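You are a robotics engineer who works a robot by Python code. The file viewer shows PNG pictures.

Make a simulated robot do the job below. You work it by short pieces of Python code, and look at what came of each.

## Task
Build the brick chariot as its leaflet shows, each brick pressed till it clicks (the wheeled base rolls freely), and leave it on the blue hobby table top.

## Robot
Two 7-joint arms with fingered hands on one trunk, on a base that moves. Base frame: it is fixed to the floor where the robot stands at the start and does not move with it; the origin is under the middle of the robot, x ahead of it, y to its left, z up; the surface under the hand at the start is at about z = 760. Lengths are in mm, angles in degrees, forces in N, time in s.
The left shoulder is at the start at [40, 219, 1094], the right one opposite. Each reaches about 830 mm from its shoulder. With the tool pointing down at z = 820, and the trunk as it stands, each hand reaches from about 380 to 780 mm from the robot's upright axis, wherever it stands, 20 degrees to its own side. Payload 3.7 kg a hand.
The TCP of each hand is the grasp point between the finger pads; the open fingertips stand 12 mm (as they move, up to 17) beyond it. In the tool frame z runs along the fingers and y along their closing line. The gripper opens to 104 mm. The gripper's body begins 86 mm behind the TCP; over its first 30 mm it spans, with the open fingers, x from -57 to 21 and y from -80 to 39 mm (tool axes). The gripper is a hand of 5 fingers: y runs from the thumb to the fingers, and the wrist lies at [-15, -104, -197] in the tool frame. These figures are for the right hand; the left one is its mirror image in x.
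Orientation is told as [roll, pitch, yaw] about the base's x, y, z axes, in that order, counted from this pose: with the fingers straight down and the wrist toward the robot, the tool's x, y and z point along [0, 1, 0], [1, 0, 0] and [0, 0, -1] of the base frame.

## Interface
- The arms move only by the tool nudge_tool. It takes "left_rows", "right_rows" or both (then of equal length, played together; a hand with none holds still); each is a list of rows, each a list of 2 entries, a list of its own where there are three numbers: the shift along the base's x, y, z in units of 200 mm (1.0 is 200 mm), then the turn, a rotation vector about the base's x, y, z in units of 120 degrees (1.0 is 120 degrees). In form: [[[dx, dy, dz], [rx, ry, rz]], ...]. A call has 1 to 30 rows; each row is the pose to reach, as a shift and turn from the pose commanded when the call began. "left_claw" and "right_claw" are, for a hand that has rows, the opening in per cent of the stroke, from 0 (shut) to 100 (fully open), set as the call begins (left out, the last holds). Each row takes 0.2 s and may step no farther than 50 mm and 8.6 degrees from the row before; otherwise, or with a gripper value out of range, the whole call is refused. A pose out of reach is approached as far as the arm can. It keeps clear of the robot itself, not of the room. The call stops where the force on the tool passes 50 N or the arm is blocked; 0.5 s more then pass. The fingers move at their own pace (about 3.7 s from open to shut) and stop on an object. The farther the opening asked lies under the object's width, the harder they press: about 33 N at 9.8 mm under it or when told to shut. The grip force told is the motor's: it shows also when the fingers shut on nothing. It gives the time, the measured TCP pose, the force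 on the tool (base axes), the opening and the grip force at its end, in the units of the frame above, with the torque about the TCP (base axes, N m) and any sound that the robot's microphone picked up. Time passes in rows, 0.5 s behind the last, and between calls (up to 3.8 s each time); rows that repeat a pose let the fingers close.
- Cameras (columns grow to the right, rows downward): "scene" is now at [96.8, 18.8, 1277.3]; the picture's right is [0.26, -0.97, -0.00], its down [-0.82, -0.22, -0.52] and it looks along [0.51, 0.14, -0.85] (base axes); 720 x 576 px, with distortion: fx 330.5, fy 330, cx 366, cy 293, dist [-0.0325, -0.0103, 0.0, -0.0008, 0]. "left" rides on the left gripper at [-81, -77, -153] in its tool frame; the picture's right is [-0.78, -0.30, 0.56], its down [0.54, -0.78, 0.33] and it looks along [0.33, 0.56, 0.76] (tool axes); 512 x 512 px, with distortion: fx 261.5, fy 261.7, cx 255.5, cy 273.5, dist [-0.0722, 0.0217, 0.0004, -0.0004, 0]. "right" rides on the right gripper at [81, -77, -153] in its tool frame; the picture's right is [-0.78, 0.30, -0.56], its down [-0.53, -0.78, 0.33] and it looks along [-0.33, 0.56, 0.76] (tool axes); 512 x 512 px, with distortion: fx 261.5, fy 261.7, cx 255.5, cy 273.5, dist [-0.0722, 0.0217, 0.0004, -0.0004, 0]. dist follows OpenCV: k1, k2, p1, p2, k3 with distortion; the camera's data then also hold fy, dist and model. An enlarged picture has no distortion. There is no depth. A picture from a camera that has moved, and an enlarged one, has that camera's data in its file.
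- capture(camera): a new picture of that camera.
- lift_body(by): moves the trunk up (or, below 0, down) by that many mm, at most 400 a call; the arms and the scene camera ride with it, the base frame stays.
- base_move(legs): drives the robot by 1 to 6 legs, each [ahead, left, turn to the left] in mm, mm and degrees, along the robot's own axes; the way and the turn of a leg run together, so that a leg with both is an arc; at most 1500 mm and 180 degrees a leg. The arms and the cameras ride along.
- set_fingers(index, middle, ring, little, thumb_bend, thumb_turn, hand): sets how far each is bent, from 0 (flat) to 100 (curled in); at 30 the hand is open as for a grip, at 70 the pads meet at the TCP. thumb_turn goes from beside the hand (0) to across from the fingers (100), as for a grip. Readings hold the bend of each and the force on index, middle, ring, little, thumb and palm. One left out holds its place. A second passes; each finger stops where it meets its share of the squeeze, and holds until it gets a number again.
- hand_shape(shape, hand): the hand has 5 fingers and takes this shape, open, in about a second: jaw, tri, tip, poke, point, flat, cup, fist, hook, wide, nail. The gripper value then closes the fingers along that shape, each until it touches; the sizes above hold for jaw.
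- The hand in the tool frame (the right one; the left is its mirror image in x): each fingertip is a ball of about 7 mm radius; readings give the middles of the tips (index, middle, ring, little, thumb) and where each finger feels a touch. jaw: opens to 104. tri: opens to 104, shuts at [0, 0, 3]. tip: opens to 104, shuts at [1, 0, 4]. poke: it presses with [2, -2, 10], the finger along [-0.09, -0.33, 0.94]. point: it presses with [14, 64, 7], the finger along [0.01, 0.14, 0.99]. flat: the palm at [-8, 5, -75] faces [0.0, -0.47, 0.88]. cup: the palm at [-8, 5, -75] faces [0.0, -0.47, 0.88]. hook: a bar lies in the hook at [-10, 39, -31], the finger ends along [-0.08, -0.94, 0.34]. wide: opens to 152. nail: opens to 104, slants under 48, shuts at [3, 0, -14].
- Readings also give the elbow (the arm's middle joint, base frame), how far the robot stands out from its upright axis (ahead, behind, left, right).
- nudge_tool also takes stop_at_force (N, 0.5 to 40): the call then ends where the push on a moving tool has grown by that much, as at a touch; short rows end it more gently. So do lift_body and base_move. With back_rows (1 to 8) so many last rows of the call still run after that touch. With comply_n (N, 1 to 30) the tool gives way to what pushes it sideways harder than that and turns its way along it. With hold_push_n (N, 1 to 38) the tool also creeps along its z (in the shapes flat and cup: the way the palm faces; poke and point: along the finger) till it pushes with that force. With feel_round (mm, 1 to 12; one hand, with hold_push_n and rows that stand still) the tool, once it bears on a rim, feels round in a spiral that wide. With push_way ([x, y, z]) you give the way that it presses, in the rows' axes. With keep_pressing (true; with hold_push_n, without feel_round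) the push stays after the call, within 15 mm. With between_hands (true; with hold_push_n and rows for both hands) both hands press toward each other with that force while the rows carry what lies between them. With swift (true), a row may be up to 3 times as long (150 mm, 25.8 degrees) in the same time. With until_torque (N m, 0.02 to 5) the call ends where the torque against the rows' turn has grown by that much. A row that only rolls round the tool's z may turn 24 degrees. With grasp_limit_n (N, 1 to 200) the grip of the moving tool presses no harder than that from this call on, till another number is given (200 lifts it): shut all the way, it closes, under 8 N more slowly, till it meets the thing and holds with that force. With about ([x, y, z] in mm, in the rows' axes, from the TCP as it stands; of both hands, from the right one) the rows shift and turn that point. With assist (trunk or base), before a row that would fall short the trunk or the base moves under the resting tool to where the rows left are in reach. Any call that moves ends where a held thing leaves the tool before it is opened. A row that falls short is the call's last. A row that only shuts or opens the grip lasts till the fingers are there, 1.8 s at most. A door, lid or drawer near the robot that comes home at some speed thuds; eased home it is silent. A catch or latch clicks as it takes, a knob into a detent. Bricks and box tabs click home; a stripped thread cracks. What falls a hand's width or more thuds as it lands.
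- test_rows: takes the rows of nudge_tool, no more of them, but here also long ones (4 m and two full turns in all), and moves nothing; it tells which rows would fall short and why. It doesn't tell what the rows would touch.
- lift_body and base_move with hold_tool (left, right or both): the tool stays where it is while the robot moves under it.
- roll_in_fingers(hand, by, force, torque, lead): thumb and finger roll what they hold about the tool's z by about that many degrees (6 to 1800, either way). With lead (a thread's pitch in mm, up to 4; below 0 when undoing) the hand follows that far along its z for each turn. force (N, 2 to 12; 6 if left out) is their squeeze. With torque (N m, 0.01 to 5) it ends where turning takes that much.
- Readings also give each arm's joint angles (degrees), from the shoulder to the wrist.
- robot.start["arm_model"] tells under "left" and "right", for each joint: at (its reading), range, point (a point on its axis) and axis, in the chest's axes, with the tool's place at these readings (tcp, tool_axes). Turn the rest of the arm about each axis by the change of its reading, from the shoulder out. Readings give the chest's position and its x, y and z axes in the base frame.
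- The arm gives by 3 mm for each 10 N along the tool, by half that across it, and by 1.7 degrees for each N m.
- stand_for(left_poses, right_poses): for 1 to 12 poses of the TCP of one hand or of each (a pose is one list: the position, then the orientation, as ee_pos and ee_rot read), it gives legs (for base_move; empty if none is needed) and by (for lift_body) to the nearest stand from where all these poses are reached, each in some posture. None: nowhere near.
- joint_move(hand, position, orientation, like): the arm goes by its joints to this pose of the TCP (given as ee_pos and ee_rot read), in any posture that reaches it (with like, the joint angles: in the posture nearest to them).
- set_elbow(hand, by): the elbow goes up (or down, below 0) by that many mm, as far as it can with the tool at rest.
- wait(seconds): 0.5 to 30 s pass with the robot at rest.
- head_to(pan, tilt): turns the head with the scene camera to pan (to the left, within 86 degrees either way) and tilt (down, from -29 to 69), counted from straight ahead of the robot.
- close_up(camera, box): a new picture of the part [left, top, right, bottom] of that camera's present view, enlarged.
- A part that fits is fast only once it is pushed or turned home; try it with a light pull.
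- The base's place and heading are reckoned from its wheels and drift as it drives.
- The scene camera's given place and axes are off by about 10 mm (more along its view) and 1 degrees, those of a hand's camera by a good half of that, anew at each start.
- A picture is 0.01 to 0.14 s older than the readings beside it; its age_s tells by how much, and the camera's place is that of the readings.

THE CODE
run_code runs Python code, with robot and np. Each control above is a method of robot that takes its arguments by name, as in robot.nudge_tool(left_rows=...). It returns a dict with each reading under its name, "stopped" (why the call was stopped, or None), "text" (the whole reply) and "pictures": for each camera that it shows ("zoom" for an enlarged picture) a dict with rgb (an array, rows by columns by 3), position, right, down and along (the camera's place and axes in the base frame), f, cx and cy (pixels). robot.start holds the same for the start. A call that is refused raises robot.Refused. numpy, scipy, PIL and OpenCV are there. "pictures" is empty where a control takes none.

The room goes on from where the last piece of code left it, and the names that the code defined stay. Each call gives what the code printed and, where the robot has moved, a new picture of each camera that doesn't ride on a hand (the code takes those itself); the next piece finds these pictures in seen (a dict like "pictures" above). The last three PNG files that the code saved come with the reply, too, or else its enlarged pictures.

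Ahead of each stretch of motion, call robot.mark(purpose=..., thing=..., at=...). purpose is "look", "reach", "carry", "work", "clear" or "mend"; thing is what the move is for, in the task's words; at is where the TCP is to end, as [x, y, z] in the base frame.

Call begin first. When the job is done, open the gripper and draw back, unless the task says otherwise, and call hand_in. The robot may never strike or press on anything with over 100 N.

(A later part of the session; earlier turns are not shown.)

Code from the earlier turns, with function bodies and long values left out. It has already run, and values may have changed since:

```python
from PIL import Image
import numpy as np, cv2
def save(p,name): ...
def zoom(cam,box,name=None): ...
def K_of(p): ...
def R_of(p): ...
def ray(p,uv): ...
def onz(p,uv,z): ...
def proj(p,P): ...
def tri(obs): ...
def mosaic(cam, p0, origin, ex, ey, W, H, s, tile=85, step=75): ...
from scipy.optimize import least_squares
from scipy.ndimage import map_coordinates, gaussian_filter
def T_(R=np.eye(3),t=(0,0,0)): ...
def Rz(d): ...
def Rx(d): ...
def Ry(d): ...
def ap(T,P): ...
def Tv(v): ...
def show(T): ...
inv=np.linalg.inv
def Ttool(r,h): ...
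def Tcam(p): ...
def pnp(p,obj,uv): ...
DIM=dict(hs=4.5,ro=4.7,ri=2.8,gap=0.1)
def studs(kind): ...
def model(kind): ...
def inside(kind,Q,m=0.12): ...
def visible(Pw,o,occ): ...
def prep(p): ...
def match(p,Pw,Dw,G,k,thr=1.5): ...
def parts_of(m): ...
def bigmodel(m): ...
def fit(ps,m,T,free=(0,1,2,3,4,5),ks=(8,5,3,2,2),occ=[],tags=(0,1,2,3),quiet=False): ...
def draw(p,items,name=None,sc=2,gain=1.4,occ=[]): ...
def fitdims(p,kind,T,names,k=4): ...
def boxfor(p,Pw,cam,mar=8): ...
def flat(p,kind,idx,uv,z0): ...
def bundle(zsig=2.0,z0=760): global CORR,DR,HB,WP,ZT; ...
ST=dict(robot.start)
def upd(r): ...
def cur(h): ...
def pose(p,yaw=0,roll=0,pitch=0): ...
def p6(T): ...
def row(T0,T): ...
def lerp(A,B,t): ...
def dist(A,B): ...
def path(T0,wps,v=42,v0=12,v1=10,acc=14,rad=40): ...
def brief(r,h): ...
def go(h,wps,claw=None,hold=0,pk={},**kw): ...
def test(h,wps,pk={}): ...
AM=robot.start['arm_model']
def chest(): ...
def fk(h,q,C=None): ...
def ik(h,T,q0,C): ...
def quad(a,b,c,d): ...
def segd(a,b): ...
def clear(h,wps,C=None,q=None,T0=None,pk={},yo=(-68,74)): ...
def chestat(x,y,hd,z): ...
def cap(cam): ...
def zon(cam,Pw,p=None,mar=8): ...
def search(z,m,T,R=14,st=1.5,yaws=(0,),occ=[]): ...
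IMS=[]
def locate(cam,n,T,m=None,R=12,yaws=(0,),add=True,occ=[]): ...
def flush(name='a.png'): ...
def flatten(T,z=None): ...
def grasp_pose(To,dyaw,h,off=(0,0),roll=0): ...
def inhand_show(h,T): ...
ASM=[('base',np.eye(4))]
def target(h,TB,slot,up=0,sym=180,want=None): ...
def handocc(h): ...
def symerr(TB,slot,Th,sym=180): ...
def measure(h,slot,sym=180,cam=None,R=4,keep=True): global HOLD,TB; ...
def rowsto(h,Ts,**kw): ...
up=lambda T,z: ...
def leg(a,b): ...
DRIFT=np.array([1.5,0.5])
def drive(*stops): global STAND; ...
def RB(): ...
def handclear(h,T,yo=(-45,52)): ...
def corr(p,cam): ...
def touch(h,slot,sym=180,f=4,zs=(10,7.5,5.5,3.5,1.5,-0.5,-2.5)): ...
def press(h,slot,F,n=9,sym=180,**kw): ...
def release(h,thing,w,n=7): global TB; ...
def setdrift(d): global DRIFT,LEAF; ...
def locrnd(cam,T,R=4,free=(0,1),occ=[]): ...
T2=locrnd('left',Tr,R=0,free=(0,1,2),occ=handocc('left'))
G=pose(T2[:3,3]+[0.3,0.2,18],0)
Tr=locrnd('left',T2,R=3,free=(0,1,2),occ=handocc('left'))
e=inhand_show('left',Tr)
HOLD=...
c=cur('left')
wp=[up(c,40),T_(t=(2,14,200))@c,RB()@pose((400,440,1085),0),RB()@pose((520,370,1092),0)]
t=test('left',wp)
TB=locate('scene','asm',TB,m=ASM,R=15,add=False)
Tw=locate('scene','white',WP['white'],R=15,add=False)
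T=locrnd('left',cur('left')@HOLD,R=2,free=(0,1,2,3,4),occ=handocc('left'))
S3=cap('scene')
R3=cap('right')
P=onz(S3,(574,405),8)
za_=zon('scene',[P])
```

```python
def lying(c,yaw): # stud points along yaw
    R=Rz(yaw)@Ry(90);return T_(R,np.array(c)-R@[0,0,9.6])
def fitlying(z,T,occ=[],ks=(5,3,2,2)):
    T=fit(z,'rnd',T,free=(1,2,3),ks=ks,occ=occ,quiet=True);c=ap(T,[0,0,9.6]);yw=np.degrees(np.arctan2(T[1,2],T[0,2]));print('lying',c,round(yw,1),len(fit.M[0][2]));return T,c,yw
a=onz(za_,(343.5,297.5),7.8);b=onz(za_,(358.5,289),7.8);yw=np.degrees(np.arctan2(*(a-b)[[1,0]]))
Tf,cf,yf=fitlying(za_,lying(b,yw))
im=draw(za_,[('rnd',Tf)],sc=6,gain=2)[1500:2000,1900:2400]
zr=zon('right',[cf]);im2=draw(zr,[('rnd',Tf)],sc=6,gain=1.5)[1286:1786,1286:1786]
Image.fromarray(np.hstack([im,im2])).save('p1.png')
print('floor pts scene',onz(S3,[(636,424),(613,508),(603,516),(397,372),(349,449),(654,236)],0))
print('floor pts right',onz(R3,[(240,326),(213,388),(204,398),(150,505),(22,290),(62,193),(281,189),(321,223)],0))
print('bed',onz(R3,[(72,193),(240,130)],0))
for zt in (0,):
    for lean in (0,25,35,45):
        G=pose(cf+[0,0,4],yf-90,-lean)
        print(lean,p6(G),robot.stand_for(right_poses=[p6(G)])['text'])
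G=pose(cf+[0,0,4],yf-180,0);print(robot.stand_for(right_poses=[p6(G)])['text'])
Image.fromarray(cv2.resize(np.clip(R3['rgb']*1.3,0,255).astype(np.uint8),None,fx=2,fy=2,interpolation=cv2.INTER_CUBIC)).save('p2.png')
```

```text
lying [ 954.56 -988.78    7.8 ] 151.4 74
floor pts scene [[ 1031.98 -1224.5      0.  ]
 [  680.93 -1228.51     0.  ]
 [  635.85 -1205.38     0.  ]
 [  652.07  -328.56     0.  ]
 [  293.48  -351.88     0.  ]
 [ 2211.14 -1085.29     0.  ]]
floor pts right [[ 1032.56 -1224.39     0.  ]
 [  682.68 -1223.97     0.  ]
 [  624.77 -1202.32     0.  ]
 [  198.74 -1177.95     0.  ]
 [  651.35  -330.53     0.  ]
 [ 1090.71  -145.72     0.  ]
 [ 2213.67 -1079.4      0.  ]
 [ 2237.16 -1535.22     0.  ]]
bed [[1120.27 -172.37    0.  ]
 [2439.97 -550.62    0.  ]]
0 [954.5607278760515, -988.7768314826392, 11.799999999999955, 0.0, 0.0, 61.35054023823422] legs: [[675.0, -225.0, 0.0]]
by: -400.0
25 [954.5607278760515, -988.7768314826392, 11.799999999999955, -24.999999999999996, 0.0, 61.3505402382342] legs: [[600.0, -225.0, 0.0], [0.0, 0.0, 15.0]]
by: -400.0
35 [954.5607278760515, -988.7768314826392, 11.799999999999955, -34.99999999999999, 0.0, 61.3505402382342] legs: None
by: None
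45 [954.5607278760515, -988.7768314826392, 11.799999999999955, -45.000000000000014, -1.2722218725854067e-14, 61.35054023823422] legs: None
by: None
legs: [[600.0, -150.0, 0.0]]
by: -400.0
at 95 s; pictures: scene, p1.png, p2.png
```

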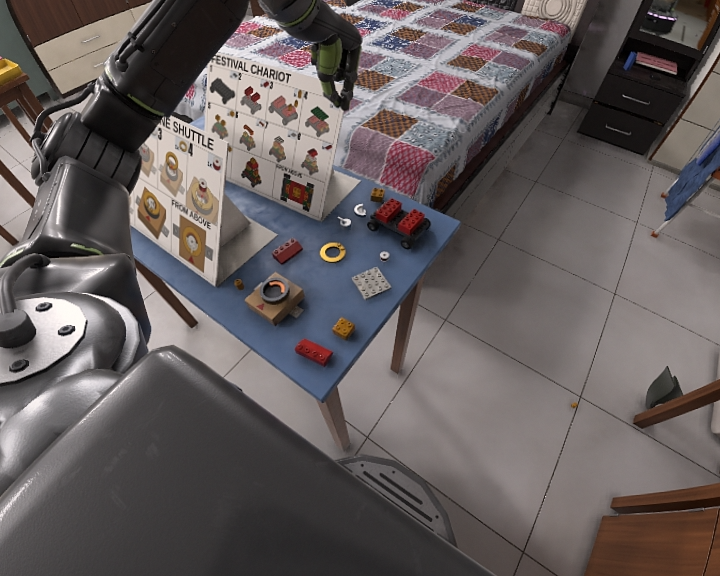

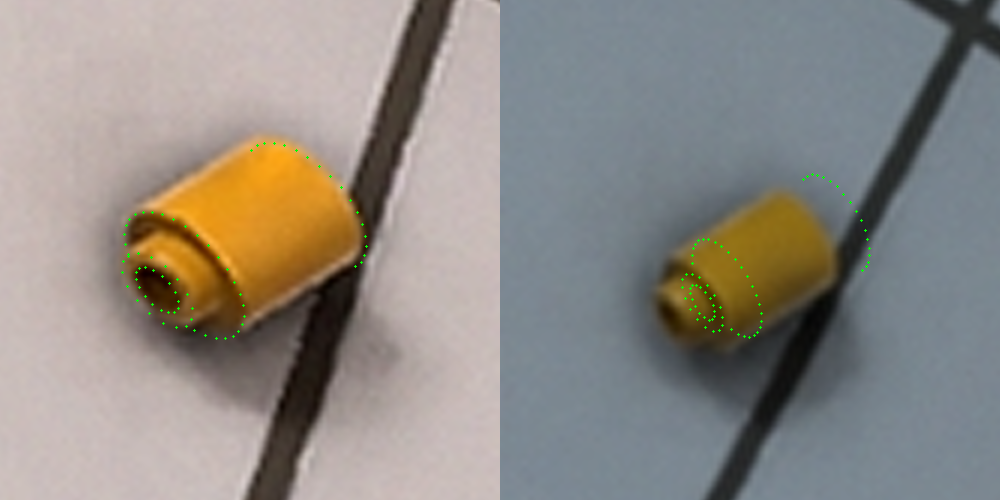

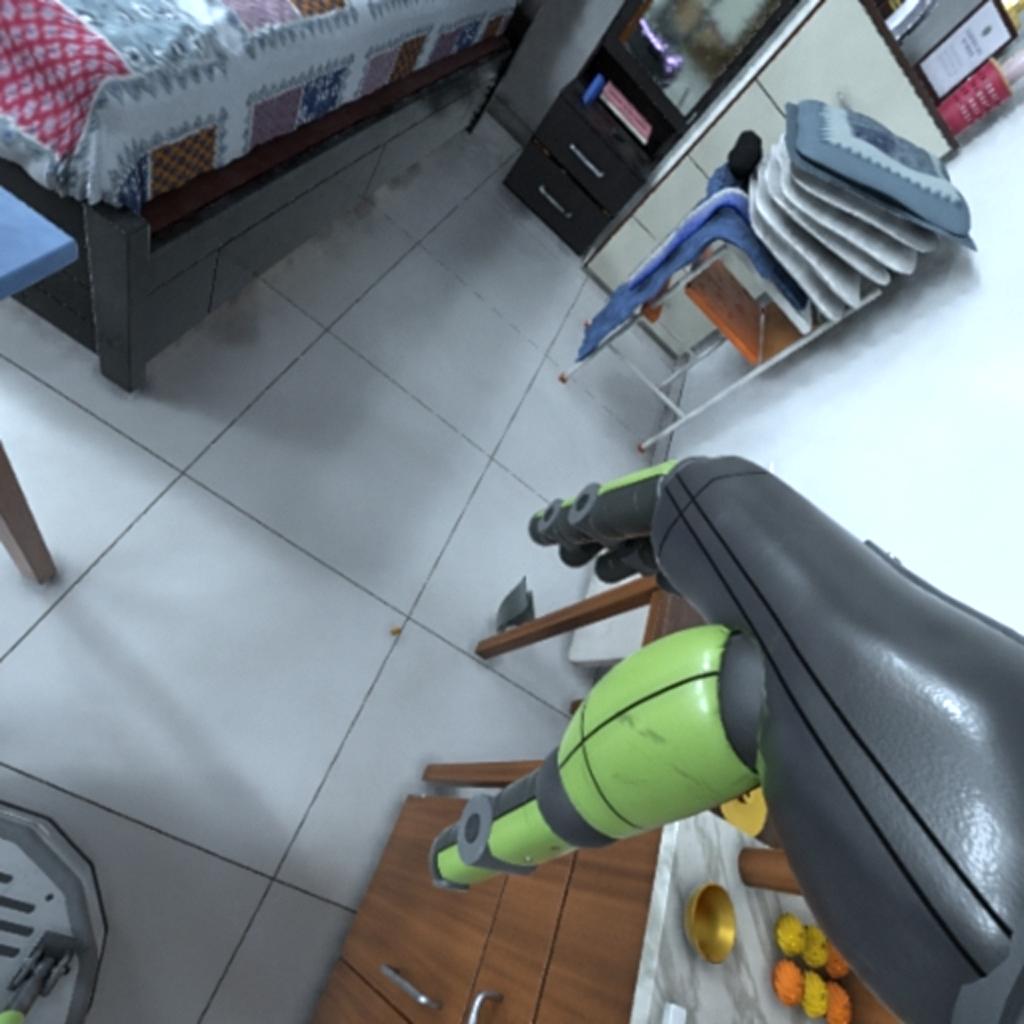

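```python
cf=np.array([951.,-988,7.8]);LEAN=25
def floorgrasp(c,yw,h=0):
    G=pose((0,0,0),yw-90,-LEAN);tip=np.array(c)+Rz(yw)@[3.6,0,0]+[0,0,h];G[:3,3]=tip-G[:3,:3]@[0.2,-0.3,3.5];return G
GF=floorgrasp(cf,yf)
def sim(h,wps,C=None,q=None,T0=None,pk={}):
    C=chest() if C is None else C;q=np.array(ST[h+'_joint angles'],float) if q is None else q;E=[];em=0
    for T in path(fk(h,q,C)[0] if T0 is None else T0,wps,**pk):
        q,e=ik(h,T,q,C);_,p=fk(h,q,C);E.append(p[3]);em=max(em,e)
    E=np.array(E);print(h,'ik',round(em,1),'elbow min',E.min(0).round(),'max',E.max(0).round(),'end',E[-1].round(),'wrist',p[5].round(),'q',q.round());return q
B0=RB();relR=pose((420,-265,490),51,-LEAN);relL=pose((610,10,1092),-20)
wr=[B0@pose((600,-215,930),10),B0@pose((600,-215,690),30,-10),B0@relR];wl=[B0@relL]
qr=sim('right',wr,pk=dict(rad=120));ql=sim('left',wl);test('right',wr,pk=dict(rad=120));test('left',wl)
for st in ((610,-735,10),(600,-750,10),(590,-750,14)):
    B=T_(Rz(st[2]),(st[0],st[1],-400));C=chestat(*st,764);print(st,'start',(B@relR)[:3,3])
    sim('right',[up(GF,40),GF],C=C,q=qr,T0=B@relR)
    print('   radial: cam',np.linalg.norm(ap(GF,[81,-77,-153])[:2]-st[:2]),'mcp',np.linalg.norm(ap(GF,[24,41,-85])[:2]-st[:2]),'left elbow',fk('left',ql,C)[1][[1,3]].round().tolist())
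```

```text
right ik 23.5 elbow min [  256. -1021.   918.] max [ 355. -945. 1121.] end [ 257. -945.  918.] wrist [ 418. -876.  682.] q [  24.   33.  -75.   50. -164.   -2. -172.]
left ik 0.0 elbow min [ 246. -298. 1122.] max [ 414.  -78. 1150.] end [ 414. -298. 1150.] wrist [ 588. -489. 1289.] q [ 85.  11. -56.  72.  53. -88.  30.]
20 rows: right hand would fall short: row 18, 19, 20 (row 18: joint 5, 7 at its end (1 is at the shoulder); short by 30.0 mm and 3.0 degrees; another posture of the arm reaches the last pose; with assist the robot looks for a place from which the rows are in reach)
right fingertips at the last pose, as now bent (base frame): [[542.0, -770.0, 485.0], [555.0, -778.0, 492.0], [566.0, -786.0, 502.0], [570.0, -791.0, 526.0], [478.0, -868.0, 489.0]]
12 rows: every row is in reach
left fingertips at the last pose, as now bent (base frame): [[682.0, -539.0, 1088.0], [683.0, -522.0, 1146.0], [685.0, -506.0, 1156.0], [688.0, -495.0, 1161.0], [681.0, -526.0, 1093.0]]
(610, -735, 10) start [1069.64 -923.04   90.  ]
right ik 50.5 elbow min [  779. -1110.   467.] max [ 825. -992.  516.] end [ 785. -992.  467.] wrist [  874. -1065.   197.] q [  16.   15.  -76.    2. -164.  -38. -172.]
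   radial: cam 308.7716598743465 mcp 358.3946200870465 left elbow [[609.0, -512.0, 765.0], [911.0, -415.0, 748.0]]
(600, -750, 10) start [1059.64 -938.04   90.  ]
right ik 49.2 elbow min [  775. -1118.   468.] max [ 816. -999.  516.] end [ 780. -999.  468.] wrist [  874. -1064.   197.] q [  17.   14.  -77.    2. -164.  -36. -172.]
   radial: cam 302.799045658924 mcp 359.56475937999005 left elbow [[599.0, -527.0, 765.0], [901.0, -430.0, 748.0]]
(590, -750, 14) start [1061.63 -905.52   90.  ]
right ik 50.0 elbow min [  777. -1113.   467.] max [ 829. -996.  516.] end [ 782. -996.  467.] wrist [  874. -1064.   197.] q [  16.   16.  -73.    2. -164.  -37. -172.]
   radial: cam 309.1318075342231 mcp 368.38107829696577 left elbow [[573.0, -527.0, 765.0], [868.0, -410.0, 748.0]]
at 95 s; pictures: scene
```

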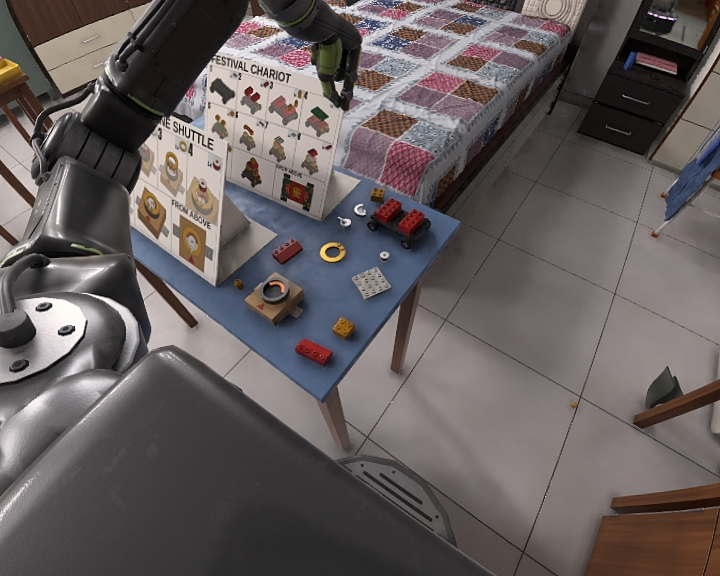

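```python
def sols(h,T,C,n=40,seed=0):
    rg=np.random.default_rng(seed);lo,hi=np.array(AM[h]['range']).T;out=[]
    for i in range(n):
        q0=np.r_[rg.uniform([0,0,-100,10],[80,60,20,90]),rg.uniform(lo[4:],hi[4:])]
        q,e=ik(h,T,q0,C);q,e=ik(h,T,q,C)
        if e<1 and np.minimum(q-lo,hi-q).min()>8: out.append(q)
    return out
def jsim(h,q1,q0=None,C=None,n=9):
    q0=np.array(ST[h+'_joint angles'],float) if q0 is None else q0;C=chest() if C is None else C
    for s in np.linspace(0,1,n):
        T,p=fk(h,q0*(1-s)+q1*s,C);print('  tcp',T[:3,3].round(),'wrist',p[5].round(),'elbow',p[3].round(),'cam',ap(T,[81 if h=='right' else -81,-77,-153]).round())
st=(605,-745,10);Cf=chestat(*st,764)
for q in sols('right',GF,Cf,n=24): print(q.round(),fk('right',q,Cf)[1][3].round())
```

```text
[  19.   26. -111.   33.   90.   34.  -41.] [  790. -1058.   486.]
[ -3.  12.   0.  33. -61.  27.  12.] [  697. -1015.   454.]
[ -2.   9.   9.  33. -72.  29.  15.] [  696. -1004.   452.]
[ -2.  17. -20.  33. -33.  23.   3.] [  705. -1037.   459.]
[  13.   27.  -89.   33. -112.  -28.  142.] [  768. -1066.   481.]
[  20.   26. -114.   33.  -88.  -35.  139.] [  792. -1057.   486.]
[   5.   25.  -57.   33. -151.  -22.  155.] [  736. -1063.   472.]
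[  2.  22. -44.  33.   7.  21. -16.] [  723. -1056.   467.]
[ 16.  27. -99.  33.  78.  31. -40.] [  778. -1064.   483.]
[  5.  25. -59.  33.  31.  22. -27.] [  738. -1063.   472.]
[  2.  22. -42.  33.   4.  21. -14.] [  722. -1055.   466.]
[  9.  26. -72.  33.  49.  25. -33.] [  751. -1066.   476.]
[ -2.  15. -11.  33. -45.  24.   8.] [  701. -1028.   457.]
[ -3.  10.   7.  33. -69.  29.  14.] [  696. -1007.   452.]
at 95 s; pictures: none, as the robot has not moved
```

```python
Bf=T_(Rz(st[2]),(st[0],st[1],-400))
PRE=T_(t=(35,-15,85))@GF;relR=inv(Bf)@PRE
q1,e=ik('right',PRE,np.array([-8,18,-20,55,-40,25,5.]),Cf);print(q1.round(),e,fk('right',q1,Cf)[1][[3,5]].round(),show(relR)[:3])
jsim('right',q1)
sim('right',[up(GF,30),GF],C=Cf,q=q1)
for rl in (pose((640,-60,1092),-25),pose((620,-100,1060),-30)):
    ql=sim('left',[B0@rl]);p=fk('left',ql,Cf)[1];print('   at the floor stand',p[[1,3,5]].round().tolist());test('left',[B0@rl])
```

```text
[ -6.  38. -40.  67. -26.   2.  23.] 0.01752566740213186 [[  702. -1139.   508.]
 [  870. -1059.   281.]] [ 326.77 -316.95  496.06]
  tcp [ 524. -776. 1105.] wrist [ 420. -797. 1302.] elbow [  350. -1021.  1126.] cam [ 442. -700. 1258.]
  tcp [ 522. -711. 1051.] wrist [ 472. -805. 1248.] elbow [  345. -1015.  1088.] cam [ 502. -701. 1240.]
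  tcp [ 523. -659. 1019.] wrist [ 511. -816. 1178.] elbow [  332. -1010.  1050.] cam [ 570. -725. 1190.]
  tcp [ 543. -631.  992.] wrist [ 533. -829. 1095.] elbow [  313. -1005.  1014.] cam [ 622. -766. 1098.]
  tcp [ 579. -633.  946.] wrist [ 533. -844. 1004.] elbow [  286. -1001.   982.] cam [ 632. -813.  968.]
  tcp [ 610. -667.  864.] wrist [ 511. -861.  911.] elbow [ 254. -996.  954.] cam [ 583. -851.  831.]
  tcp [ 606. -725.  746.] wrist [ 464. -881.  823.] elbow [ 216. -992.  933.] cam [ 487. -870.  717.]
  tcp [ 545. -800.  615.] wrist [ 395. -901.  745.] elbow [ 174. -987.  918.] cam [ 372. -869.  643.]
  tcp [ 422. -878.  499.] wrist [ 305. -923.  684.] elbow [ 129. -983.  911.] cam [ 265. -861.  603.]
right ik 0.0 elbow min [  682. -1130.   460.] max [  707. -1039.   501.] end [  707. -1039.   460.] wrist [  835. -1044.   196.] q [ -1.  18. -22.  33. -29.  22.   1.]
left ik 0.0 elbow min [ 246. -374. 1122.] max [ 420.  -78. 1176.] end [ 420. -374. 1176.] wrist [ 627. -549. 1289.] q [ 90.  -3. -57.  50.  53. -80.  21.]
   at the floor stand [[604.0, -522.0, 765.0], [921.0, -500.0, 774.0], [1146.0, -650.0, 887.0]]
13 rows: every row is in reach
left fingertips at the last pose, as now bent (base frame): [[716.0, -607.0, 1088.0], [718.0, -591.0, 1146.0], [721.0, -575.0, 1156.0], [725.0, -563.0, 1161.0], [716.0, -594.0, 1093.0]]
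left ik 0.0 elbow min [ 246. -388. 1117.] max [ 420.  -78. 1156.] end [ 419. -388. 1156.] wrist [ 614. -582. 1257.] q [ 86.  -6. -59.  52.  53. -77.  21.]
   at the floor stand [[604.0, -522.0, 765.0], [921.0, -514.0, 754.0], [1137.0, -685.0, 855.0]]
14 rows: every row is in reach
left fingertips at the last pose, as now bent (base frame): [[698.0, -648.0, 1056.0], [701.0, -632.0, 1114.0], [706.0, -616.0, 1124.0], [711.0, -605.0, 1129.0], [699.0, -635.0, 1061.0]]
at 95 s; pictures: scene
```

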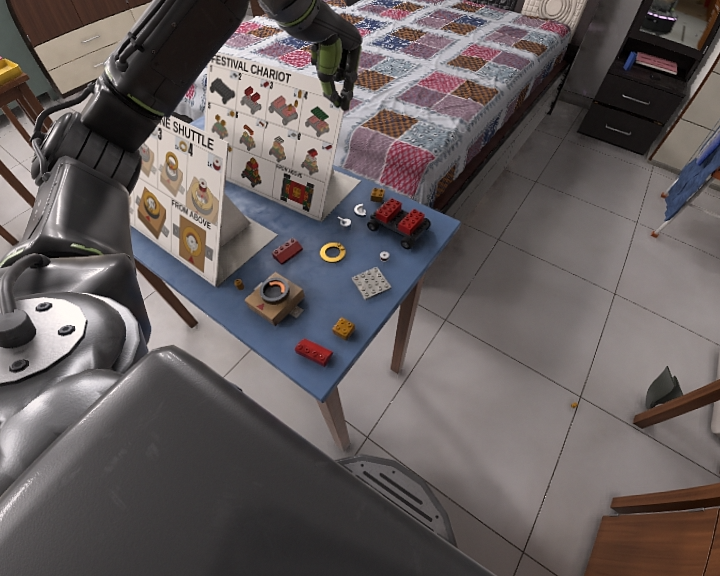

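```python
PRE=T_(t=(90,10,85))@GF;relR=inv(Bf)@PRE
q1,e=ik('right',PRE,np.array([-5,10,0,55,-70,15,20.]),Cf);print(q1.round(),e,fk('right',q1,Cf)[1][[3,5]].round(),show(relR)[:3])
jsim('right',q1);sim('right',[up(GF,30),GF],C=Cf,q=q1)
assert fk('right',q1,Cf)[1][3][1]>-1060 and e<1
robot.mark(purpose='mend',thing='dropped yellow round brick',at=GF[:3,3].tolist())
r=upd(robot.hand_shape(shape='tip',hand='right'))
P6=p6(RB()@relR)
r=upd(robot.joint_move(hand='right',position=P6[:3],orientation=P6[3:],like=q1.tolist()));brief(r,'right');print(r['right_joint angles'])
r=go('left',[RB()@pose((630,-70,1085),-25)],claw=40)
print(r['stands out'],r['left_joint angles'])
```

```text
[  -4.   17.   -4.   60. -109.   25.   73.] 0.042066749031821046 [[  693. -1043.   460.]
 [  925. -1034.   281.]] [ 385.28 -301.88  496.06]
  tcp [ 524. -776. 1105.] wrist [ 420. -797. 1302.] elbow [  350. -1021.  1126.] cam [ 442. -700. 1258.]
  tcp [ 562. -723. 1080.] wrist [ 471. -807. 1266.] elbow [  353. -1005.  1085.] cam [ 522. -711. 1265.]
  tcp [ 607. -691. 1055.] wrist [ 516. -820. 1213.] elbow [ 348. -989. 1042.] cam [ 601. -755. 1233.]
  tcp [ 653. -686. 1015.] wrist [ 548. -836. 1143.] elbow [ 332. -973.  999.] cam [ 656. -818. 1150.]
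  tcp [ 691. -706.  948.] wrist [ 564. -853. 1058.] elbow [ 307. -956.  959.] cam [ 665. -877. 1025.]
  tcp [ 702. -743.  850.] wrist [ 556. -870.  962.] elbow [ 273. -939.  923.] cam [ 620. -910.  883.]
  tcp [ 674. -787.  732.] wrist [ 521. -886.  862.] elbow [ 231. -922.  895.] cam [ 531. -910.  756.]
  tcp [ 598. -828.  608.] wrist [ 456. -898.  766.] elbow [ 183. -905.  874.] cam [ 425. -882.  663.]
  tcp [ 479. -860.  498.] wrist [ 363. -905.  684.] elbow [ 131. -887.  863.] cam [ 322. -843.  603.]
right ik 0.0 elbow min [  657. -1042.   450.] max [ 696. -997.  460.] end [ 696. -997.  450.] wrist [  835. -1044.   196.] q [ -2.   7.  15.  33. -79.  31.  16.]
t 101.4 stopped None pos [478.8, -858.0, 495.9] [-25.1, -0.2, 54.7] F [-0.3, -0.8, 0.2] w 104.2 gf 0.1 elbow [129.9, -891.6, 862.0]
[-4.6, 17.3, -5.4, 60.1, -107.4, 23.3, 72.4]
t 105.3 stopped None pos [708.9, -609.8, 1085.7] [0.0, 0.4, -21.6] F [-0.6, 0.2, 0.1] w 39.2 gf 0.1 elbow [422.4, -368.4, 1174.7]
    {"left joints allow a turn about the tool's z of": [40.0, -60.0]}
[681.0, 341.0, 279.0, 397.0] [89.0, -2.2, -58.7, 53.6, 53.8, -80.6, 24.0]
at 105 s; pictures: scene
```

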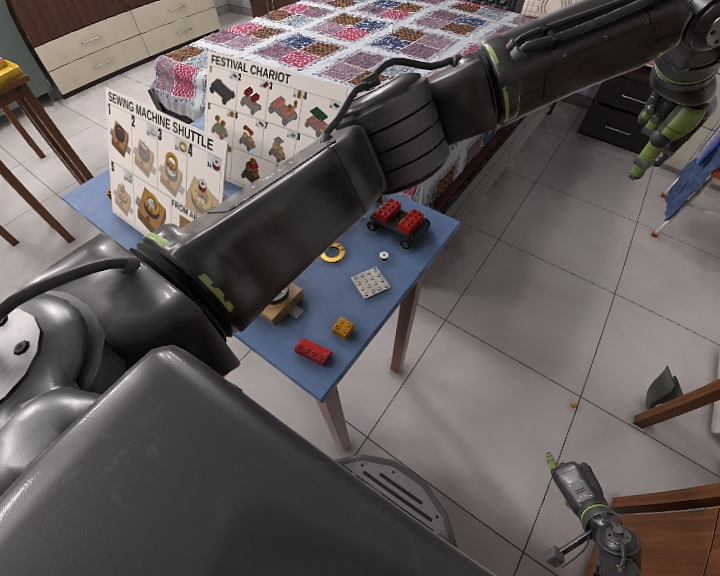

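```python
drive((230,-680,6),(605,-745,10))
print(ST['right_ee_pos'],ST['right_elbow'],ST['left_elbow'],ST['left_ee_pos'])
R4=cap('right');print(proj(R4,cf));save(R4,'p1.png');save(cap('left'),'p2.png')
```

```text
leg [ 145. -113.] 2.6 table leg clearance 44
leg [ 362. -117.] 4 table leg clearance 79
t 109.7 None [611.8, -748.2, 10.4] None
[1045.7, -974.4, 495.8] [701.9, -1045.0, 864.1] [929.2, -496.4, 1173.1] [1245.7, -700.6, 1085.5]
[[-51.41 327.09]]
at 110 s; pictures: scene, p1.png, p2.png
```

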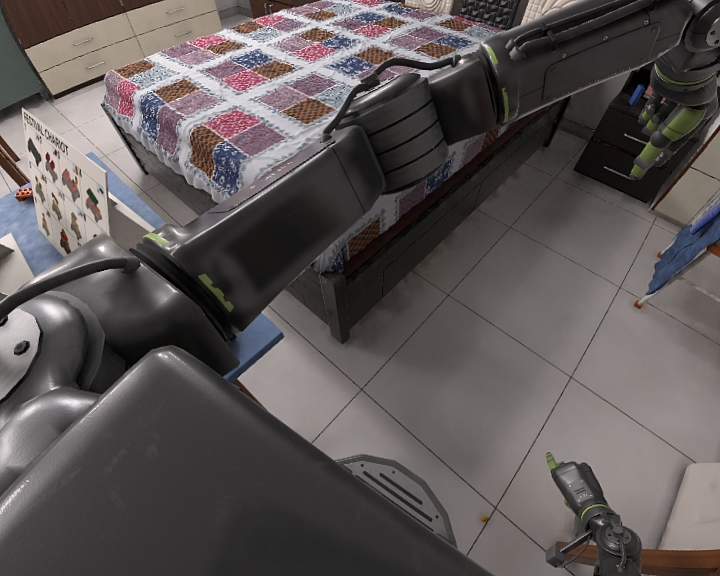

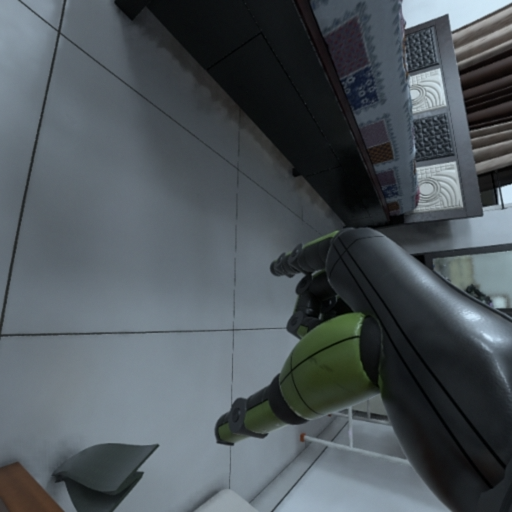

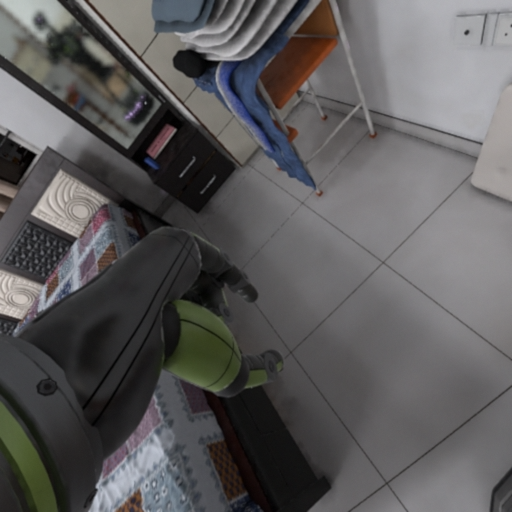

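```python
S4=cap('scene');cn=onz(S4,(283,334),760);print('table corner',cn)
P=onz(S4,(484,518),7.8);z=zon('scene',[P]);Tf,cf,yf=fitlying(z,search(z,'rnd',lying(P,yf),R=0),ks=(9,6,4,3,2))
u=(proj(z,cf)[0]*4).astype(int);Image.fromarray(draw(z,[('rnd',Tf)],sc=4,gain=2)[u[1]-200:u[1]+200,u[0]-200:u[0]+200]).save('p1.png')
assert cn[1]>-385
r=upd(robot.lift_body(by=-400));print(r['text'])
save(cap('right'),'p2.png')
```

```text
table corner [ 802.52 -357.64  760.  ]
lying [ 958.48 -987.71    7.8 ] 152.1 71
time: 115.0
left_ee_pos: [1245.6, -699.5, 686.7]
left_ee_rot: [0.0, 0.2, -14.6]
left_force: [0.4, 0.0, 0.0]
left_moment: [0.0, 0.02, 0.03]
left_grip_width: 39.2
left_gripper_force: 0.1
left_shape: tip
left_bend: [54.0, 93.0, 95.0, 96.0, 56.0, 100.0]
left_finger forces: [0.1, 0.1, 0.0, 0.0, 0.1, 0.0]
left_fingertips: [[0.0, 28.2, 4.2], [8.5, -4.2, -47.0], [24.9, -6.7, -55.7], [37.2, -8.7, -62.5], [-0.4, -27.8, 3.4]]
left_joint angles: [89.0, -2.2, -58.6, 53.4, 53.8, -80.5, 23.9]
left_elbow: [932.1, -497.2, 772.0]
right_ee_pos: [1044.6, -973.9, 96.7]
right_ee_rot: [-25.1, -0.3, 61.5]
right_force: [0.9, 0.8, -0.1]
right_moment: [-0.02, 0.04, -0.01]
right_grip_width: 104.2
right_gripper_force: 0.1
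right_shape: tip
right_bend: [30.0, 93.0, 95.0, 96.0, 30.0, 97.0]
right_finger forces: [0.0, 0.1, 0.0, 0.0, 0.0, 0.0]
right_fingertips: [[-0.3, 58.4, 2.5], [-9.0, -4.3, -47.0], [-24.6, -7.3, -54.9], [-35.9, -7.7, -60.6], [-0.5, -60.3, 2.1]]
right_joint angles: [-4.7, 16.9, -4.6, 60.3, -108.2, 23.8, 72.4]
right_elbow: [700.4, -1043.9, 460.3]
trunk travel left (down, up): [-4.0, 467.0]
robot x, y, heading: [611.8, -748.2, 10.4]
stands out: [680.0, 478.0, 280.0, 397.0]
chest position: [613.9, -747.4, 768.1]
chest axes: [[0.984, 0.1781, -0.0006], [-0.1781, 0.984, 0.0012], [0.0008, -0.0011, 1.0]]
head pan, tilt: [32.0, 55.0]
at 115 s; pictures: scene, p1.png, p2.png
```

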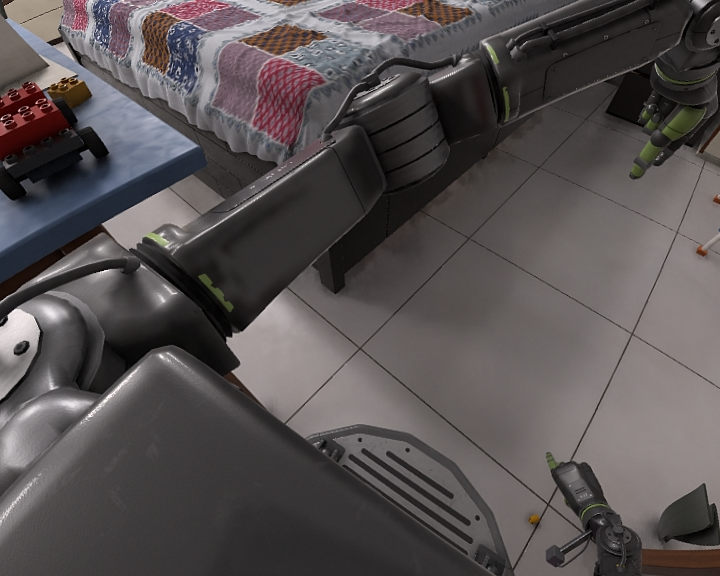

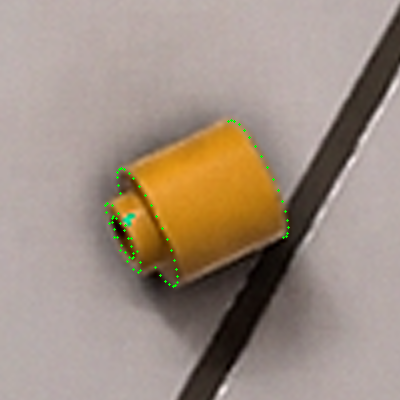

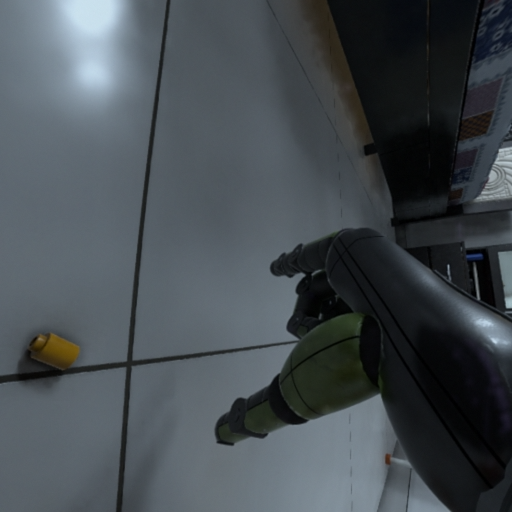

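```python
S5=cap('scene');R5=cap('right')
X,_=tri([(S4,(455,541)),(S5,(508,560))]);print('rim',X,np.linalg.norm(X[:2]-ST['robot x, y, heading'][:2]))
for zz in (150,220): print(zz,np.linalg.norm(onz(S5,[(357,424),(410,435),(457,466),(493,514),(510,562)],zz)[:,:2]-ST['robot x, y, heading'][:2],axis=1))
P=onz(R5,(57,351),7.8);z=zon('right',[P]);Tf,cf,yf=fitlying(z,lying(P,yf),ks=(14,9,6,4,3,2));draw(z,[('rnd',Tf)],'p1.png',sc=1.5)
GF=floorgrasp(cf,yf);print(p6(GF),'cam radial',np.linalg.norm(ap(GF,[81,-77,-153])[:2]-ST['robot x, y, heading'][:2]))
t=test('right',[up(GF,35),GF,up(GF,-4)],pk=dict(v=20))
```

```text
rim [ 809.19 -901.36  261.4 ] 249.84321492663562
150 [282.13 279.98 283.24 287.55 287.91]
220 [266.55 264.36 265.58 266.79 264.61]
lying [ 957.68 -987.56    7.8 ] 152.9 54
[953.4534766077111, -985.0626764921692, 11.056600906976426, -25.0, 0.0, 62.880197646173016] cam radial 304.16574569520014
8 rows: every row is in reach
right fingertips at the last pose, as now bent (base frame): [[981.0, -933.0, 4.0], [942.0, -982.0, 53.0], [951.0, -990.0, 67.0], [957.0, -994.0, 77.0], [928.0, -1038.0, 5.0]]
at 115 s; pictures: scene, p1.png
```

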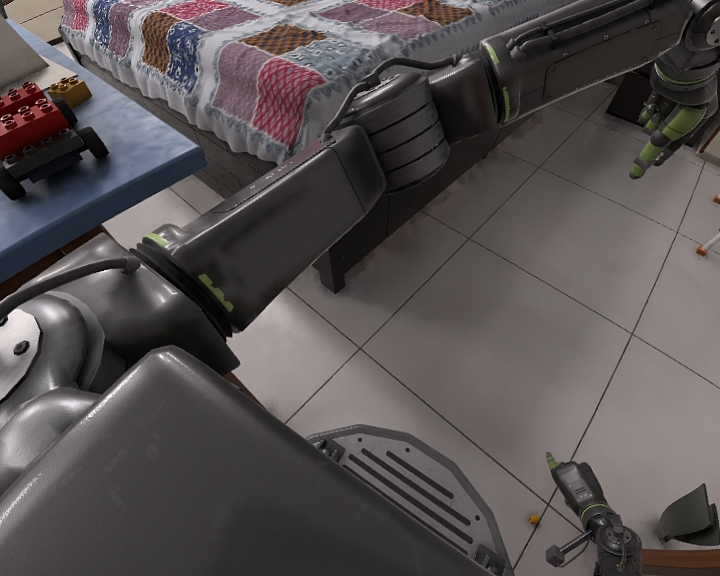

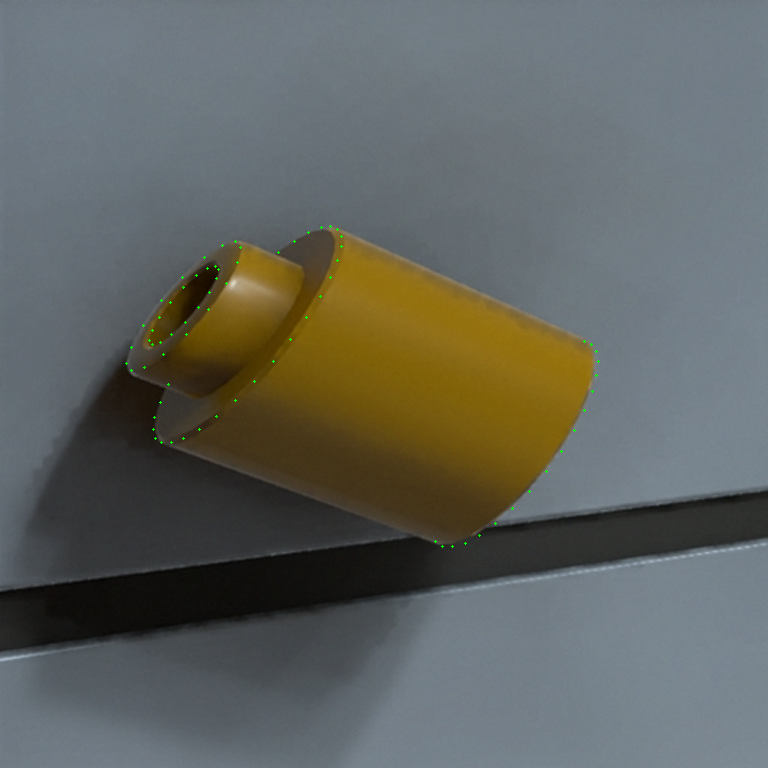

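```python
def fitrnd(ps,T,free=(0,1,2,3,4),ks=(6,4,3,2,2),occ=[],prior=None):
    if isinstance(ps,dict): ps=[ps]
    P0,D0,G0=model('rnd');rr=DIM.get('rr',7.8);free=list(free)
    for k in ks:
        M=[]
        for p in ps:
            o=ap(inv(T),p['position']);a0=np.arctan2(o[1],o[0]);da=np.arccos(rr/np.hypot(*o[:2]))
            S=np.array([(rr*np.cos(a0+s*da),rr*np.sin(a0+s*da),z) for s in(-1,1) for z in np.linspace(1,18,14)])
            P=np.vstack([P0,S]);D=np.vstack([D0,np.tile([0,0,1.],(28,1))]);G=np.r_[G0,[2]*28]
            Pw=ap(T,P);vis=visible(Pw,np.array(p['position']),[('rnd',T)]+occ)
            q,n,ok,w=match(p,Pw,D@T[:3,:3].T,G,k);ok&=vis;M.append((p,P[ok],q[ok],n[ok],w[ok]))
        def mk(x):
            v=np.zeros(6);v[free]=x;return T@Tv(v)
        s=least_squares(lambda x:np.concatenate([((proj(p,ap(mk(x),P))-q)*n).sum(1)*w for p,P,q,n,w in M]),np.zeros(len(free)),loss='cauchy',f_scale=max(.4,k/5));T=mk(s.x)
    fitrnd.n=len(s.fun);print('rnd n',len(s.fun),'med %.2f'%np.median(abs(s.fun)),'bottom',T[:3,3],'axis',T[:3,2].round(3).tolist());return T
def rnd_in_hand(h,T,R=2):
    oc=handocc(h);z=zon(h,ap(T,model('rnd')[0]));P=model('rnd')[0];P=P[visible(ap(T,P),z['position'],[('rnd',T)]+oc)]
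    im=prep(z);gm=np.sqrt(sum(np.gradient(im[...,c],axis=a)**2 for c in range(3) for a in(0,1)));gm=gaussian_filter(np.minimum(gm,8),1.5)
    C=[T_(t=z['right']*a+z['down']*b)@T for a in np.arange(-R,R+.1,.33) for b in np.arange(-R,R+.1,.33)]
    T=max(C,key=lambda X:map_coordinates(gm,proj(z,ap(X,P))[:,::-1].T,order=1).mean())
    T=fitrnd(z,T,occ=oc);IMS.append(draw(z,[('rnd',T)],sc=1.25,gain=1.3,occ=oc));H=inv(cur(h))@T
    print('   in tool: point 13 up',ap(H,[0,0,13.2]),'axis',H[:3,2]);return T
r=go('right',[T_(t=(25,0,48))@GF,up(GF,24)],claw=32,pk=dict(v=14,v0=8,v1=5,acc=5),hold=2);print(r['right_fingertips'],r['right_joint angles'])
Tf=rnd_in_hand('right',Tf,R=4);flush('p1.png')
```

```text
t 117.5 stopped None pos [954.9, -984.7, 35.1] [-24.7, 0.0, 63.0] F [0.6, -0.2, -0.9] w 31.0 gf 0.0 elbow [675.3, -1020.1, 457.2]
    {'left_mean force': [0.18, 0.19, -0.2], 'right_mean force': [-0.44, 0.0, 0.04], "right joints allow a turn about the tool's z of": [20.0, -170.0]}
[[-0.1, 23.4, 4.0], [-9.0, -4.3, -47.0], [-24.6, -7.3, -54.9], [-38.1, -8.1, -61.4], [0.3, -24.0, 2.7]] [-9.0, 10.4, 5.5, 47.2, -82.1, 27.1, 30.9]
rnd n 104 med 0.40 bottom [ 967.4  -991.37    7.29] axis [-0.896, 0.444, 0.027]
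   in tool: point 13 up [10.59 -0.42 25.34] axis [ 0.9  -0.01 -0.44]
at 118 s; pictures: scene, p1.png
```

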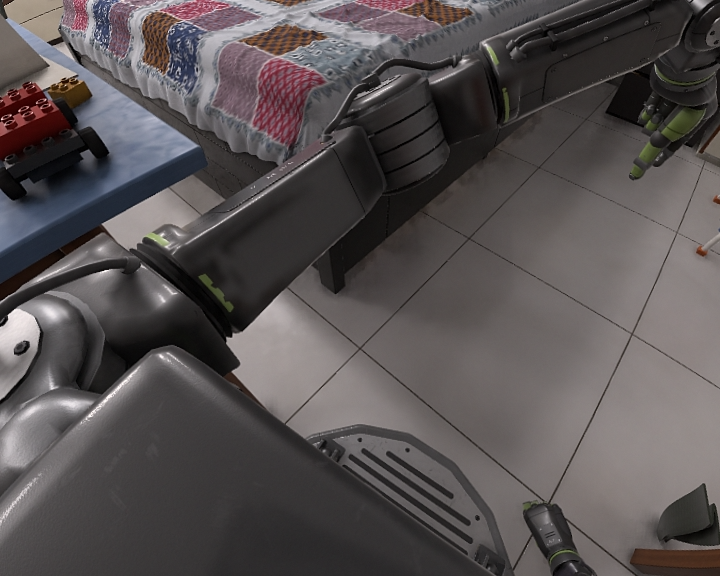

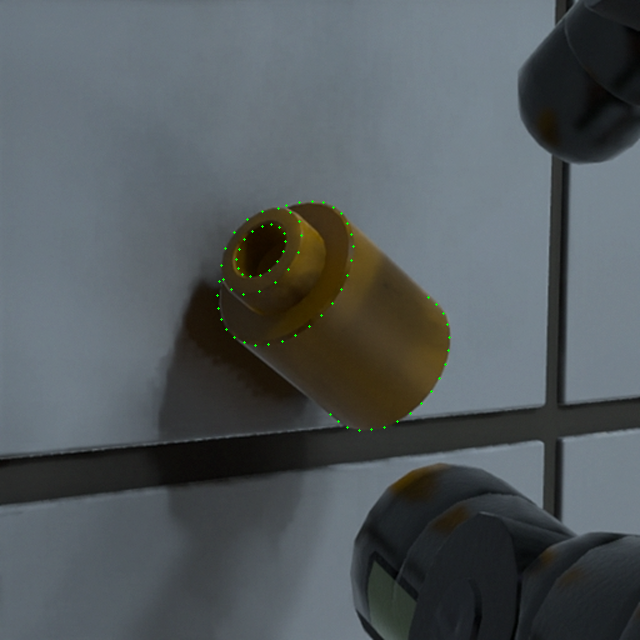

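```python
cf=ap(Tf,[0,0,9.6]);yf=np.degrees(np.arctan2(Tf[1,2],Tf[0,2]));GF=floorgrasp(cf,yf)
r=rowsto('right',[up(GF,z) for z in (19,14,9.5,6,3.5,1.5,0)],stop_at_force=3)
Tf=rnd_in_hand('right',Tf,R=3);e=ap(inv(cur('right'))@Tf,[0,0,13.2])
if abs(e[0])<1.3 and abs(e[1])<3 and abs(e[2]-3.5)<1.0:
    r=go('right',[],claw=0,hold=6,grasp_limit_n=8);print(r['right_finger forces'],r['right_fingertips'])
    Tf=rnd_in_hand('right',Tf,R=3);HOLD=inv(cur('right'))@Tf
flush('p1.png')
```

```text
t 119.5 stopped stopped in row 7 (right hand): the force on the tool changed by as much as was asked; the commanded pose now lies on the row's line, as far along as the tool got pos [954.3, -984.8, 12.7] [-25.1, 0.1, 63.5] F [-0.7, -0.8, 0.7] w 31.2 gf 0.1 elbow [706.3, -1003.4, 453.9]
    {'right_touch': [[3.4, 24.9, 12.8], None, None, None, None], "right joints allow a turn about the tool's z of": [30.0, -120.0], 'stopped in row 7 (right hand)': "the force on the tool changed by as much as was asked; the commanded pose now lies on the row's line, as far along as the tool got"}
rnd n 101 med 0.31 bottom [ 968.39 -992.46    6.6 ] axis [-0.895, 0.445, 0.022]
   in tool: point 13 up [-0.1  -0.58  6.45] axis [ 0.9  -0.   -0.44]
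at 119 s; pictures: scene, p1.png
```

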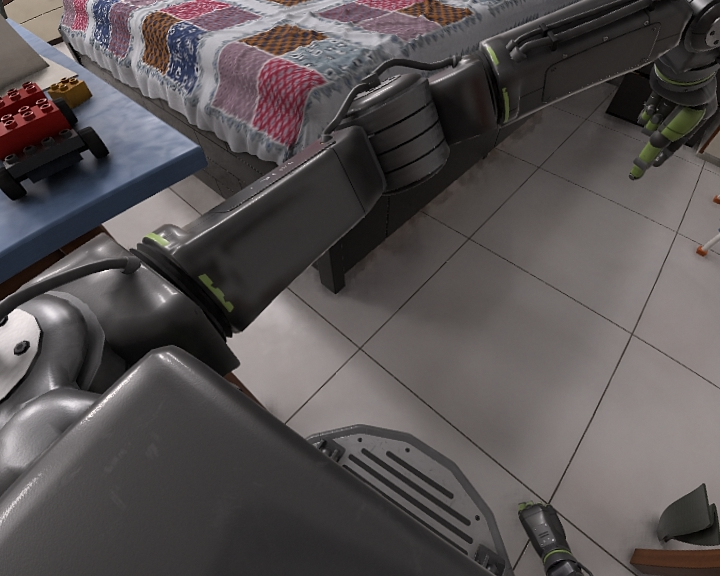

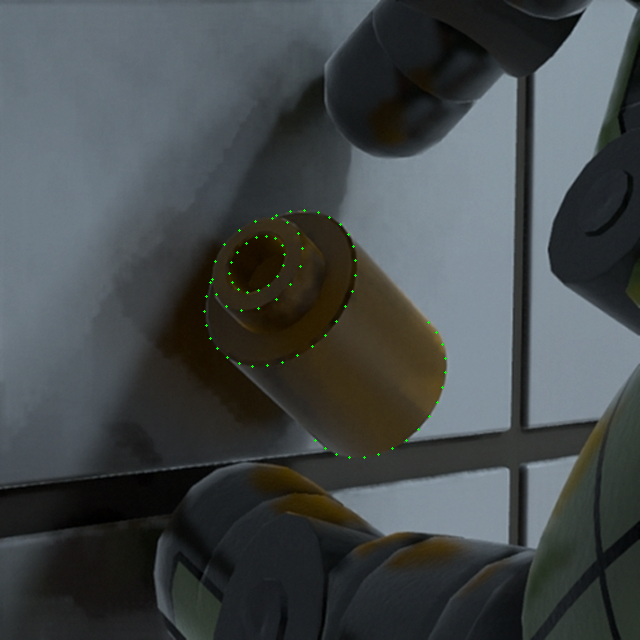

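```python
c=cur('right');G2=pose(c[:3,3]+[0,0,-1.5]-Rz(yf)@[1,0,0],63.5,-25,-3)
r=rowsto('right',[G2]*8,right_claw=0,grasp_limit_n=7,hold_push_n=4,push_way=[0,0,-1]);print(r['right_finger forces'],r['right_fingertips'])
Tf=rnd_in_hand('right',Tf,R=3);HOLD=inv(cur('right'))@Tf;flush('p1.png')
```

```text
t 121.6 stopped None pos [954.5, -983.9, 13.4] [-25.4, -3.2, 63.5] F [-1.5, 0.3, 7.7] w 8.5 gf 7.2 elbow [719.5, -1006.2, 454.2]
    {'left_mean force': [-0.11, -0.19, 0.21], 'right_mean force': [-2.49, 0.08, 5.33], 'right_touch': [[1.5, 4.2, 3.9], None, None, None, [-0.4, -13.5, 5.3]], "right joints allow a turn about the tool's z of": [30.0, -130.0]}
[8.6, 0.0, 0.1, 0.0, 12.2, 0.0] [[0.5, 8.8, 4.3], [-8.7, -3.2, -56.3], [-24.8, -6.6, -63.3], [-36.6, -6.9, -69.5], [-1.2, -15.7, 3.6]]
rnd n 76 med 0.42 bottom [ 966.6  -992.26    7.94] axis [-0.906, 0.424, 0.017]
   in tool: point 13 up [ 0.95 -2.7   5.19] axis [ 0.9  -0.02 -0.45]
at 122 s; pictures: scene, p1.png
```

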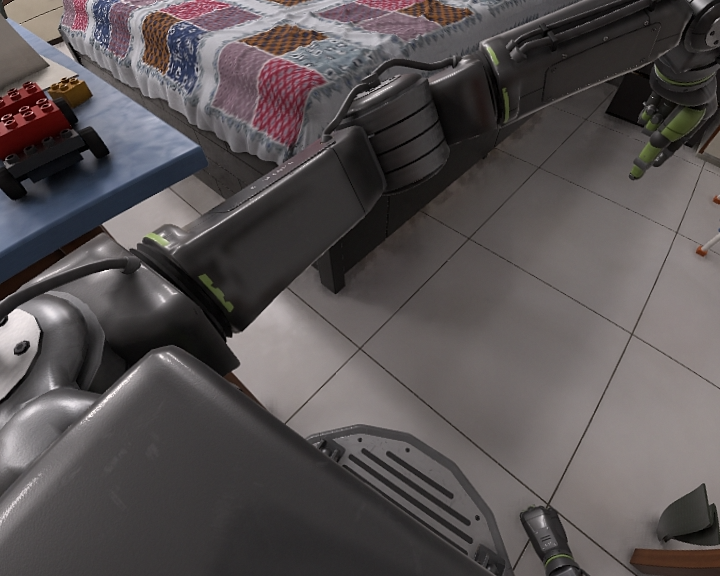

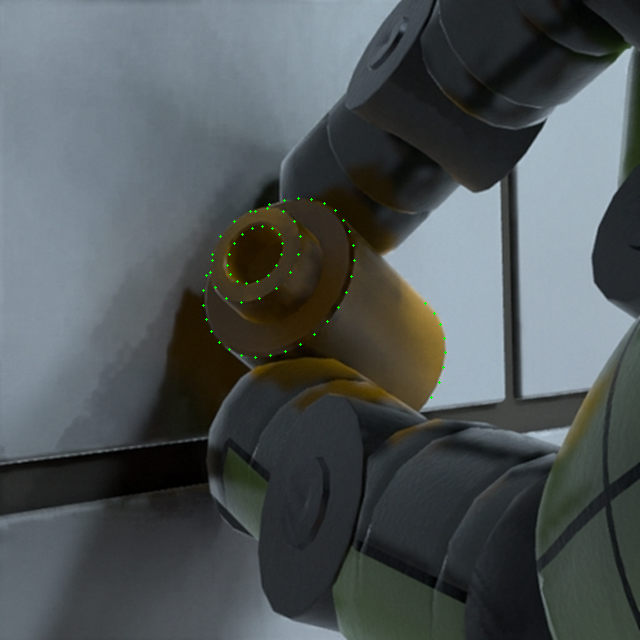

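```python
c=cur('right')
r=rowsto('right',[T_(t=(x,0,z))@c for x,z in ((0,5),(0,12),(2,20),(6,28),(12,36))]);print(r['right_finger forces'],r['right_fingertips'])
Tf=rnd_in_hand('right',cur('right')@HOLD,R=3);HOLD=inv(cur('right'))@Tf
r=upd(robot.wait(seconds=2));print(r['right_finger forces'],r['right_fingertips'],r['right_touch'])
Tf=rnd_in_hand('right',cur('right')@HOLD,R=1);HOLD=inv(cur('right'))@Tf;flush('p1.png')
```

```text
t 123.0 stopped None pos [966.3, -983.6, 49.0] [-25.2, -2.9, 63.4] F [-0.5, -0.1, 0.1] w 9.3 gf 7.1 elbow [673.4, -1027.4, 457.0]
    {'right_touch': [[1.4, 3.9, 5.4], None, None, None, [0.6, -10.7, 4.1]], "right joints allow a turn about the tool's z of": [30.0, -190.0]}
[7.2, 0.0, 0.0, 0.0, 7.6, 0.0] [[0.5, 8.8, 4.3], [-8.4, -3.4, -58.6], [-25.3, -3.7, -65.9], [-37.4, -5.9, -69.4], [-0.3, -15.8, 3.3]]
rnd n 70 med 0.39 bottom [ 979.1  -991.89   41.73] axis [-0.9, 0.436, 0.018]
   in tool: point 13 up [ 1.18 -2.21  7.11] axis [ 0.9  -0.01 -0.44]
[7.4, 0.1, 0.1, 0.0, 7.6, 0.1] [[0.5, 8.8, 4.3], [-8.4, -3.4, -58.6], [-25.3, -3.7, -65.9], [-37.4, -5.9, -69.4], [-0.3, -15.8, 3.3]] [[0.4, 4.7, 5.6], None, None, None, [-0.7, -11.2, 4.1]]
rnd n 73 med 0.42 bottom [ 978.68 -993.28   42.17] axis [-0.903, 0.43, 0.025]
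   in tool: point 13 up [ 2.01 -2.82  5.75] axis [ 0.89 -0.02 -0.45]
at 125 s; pictures: scene, p1.png
```

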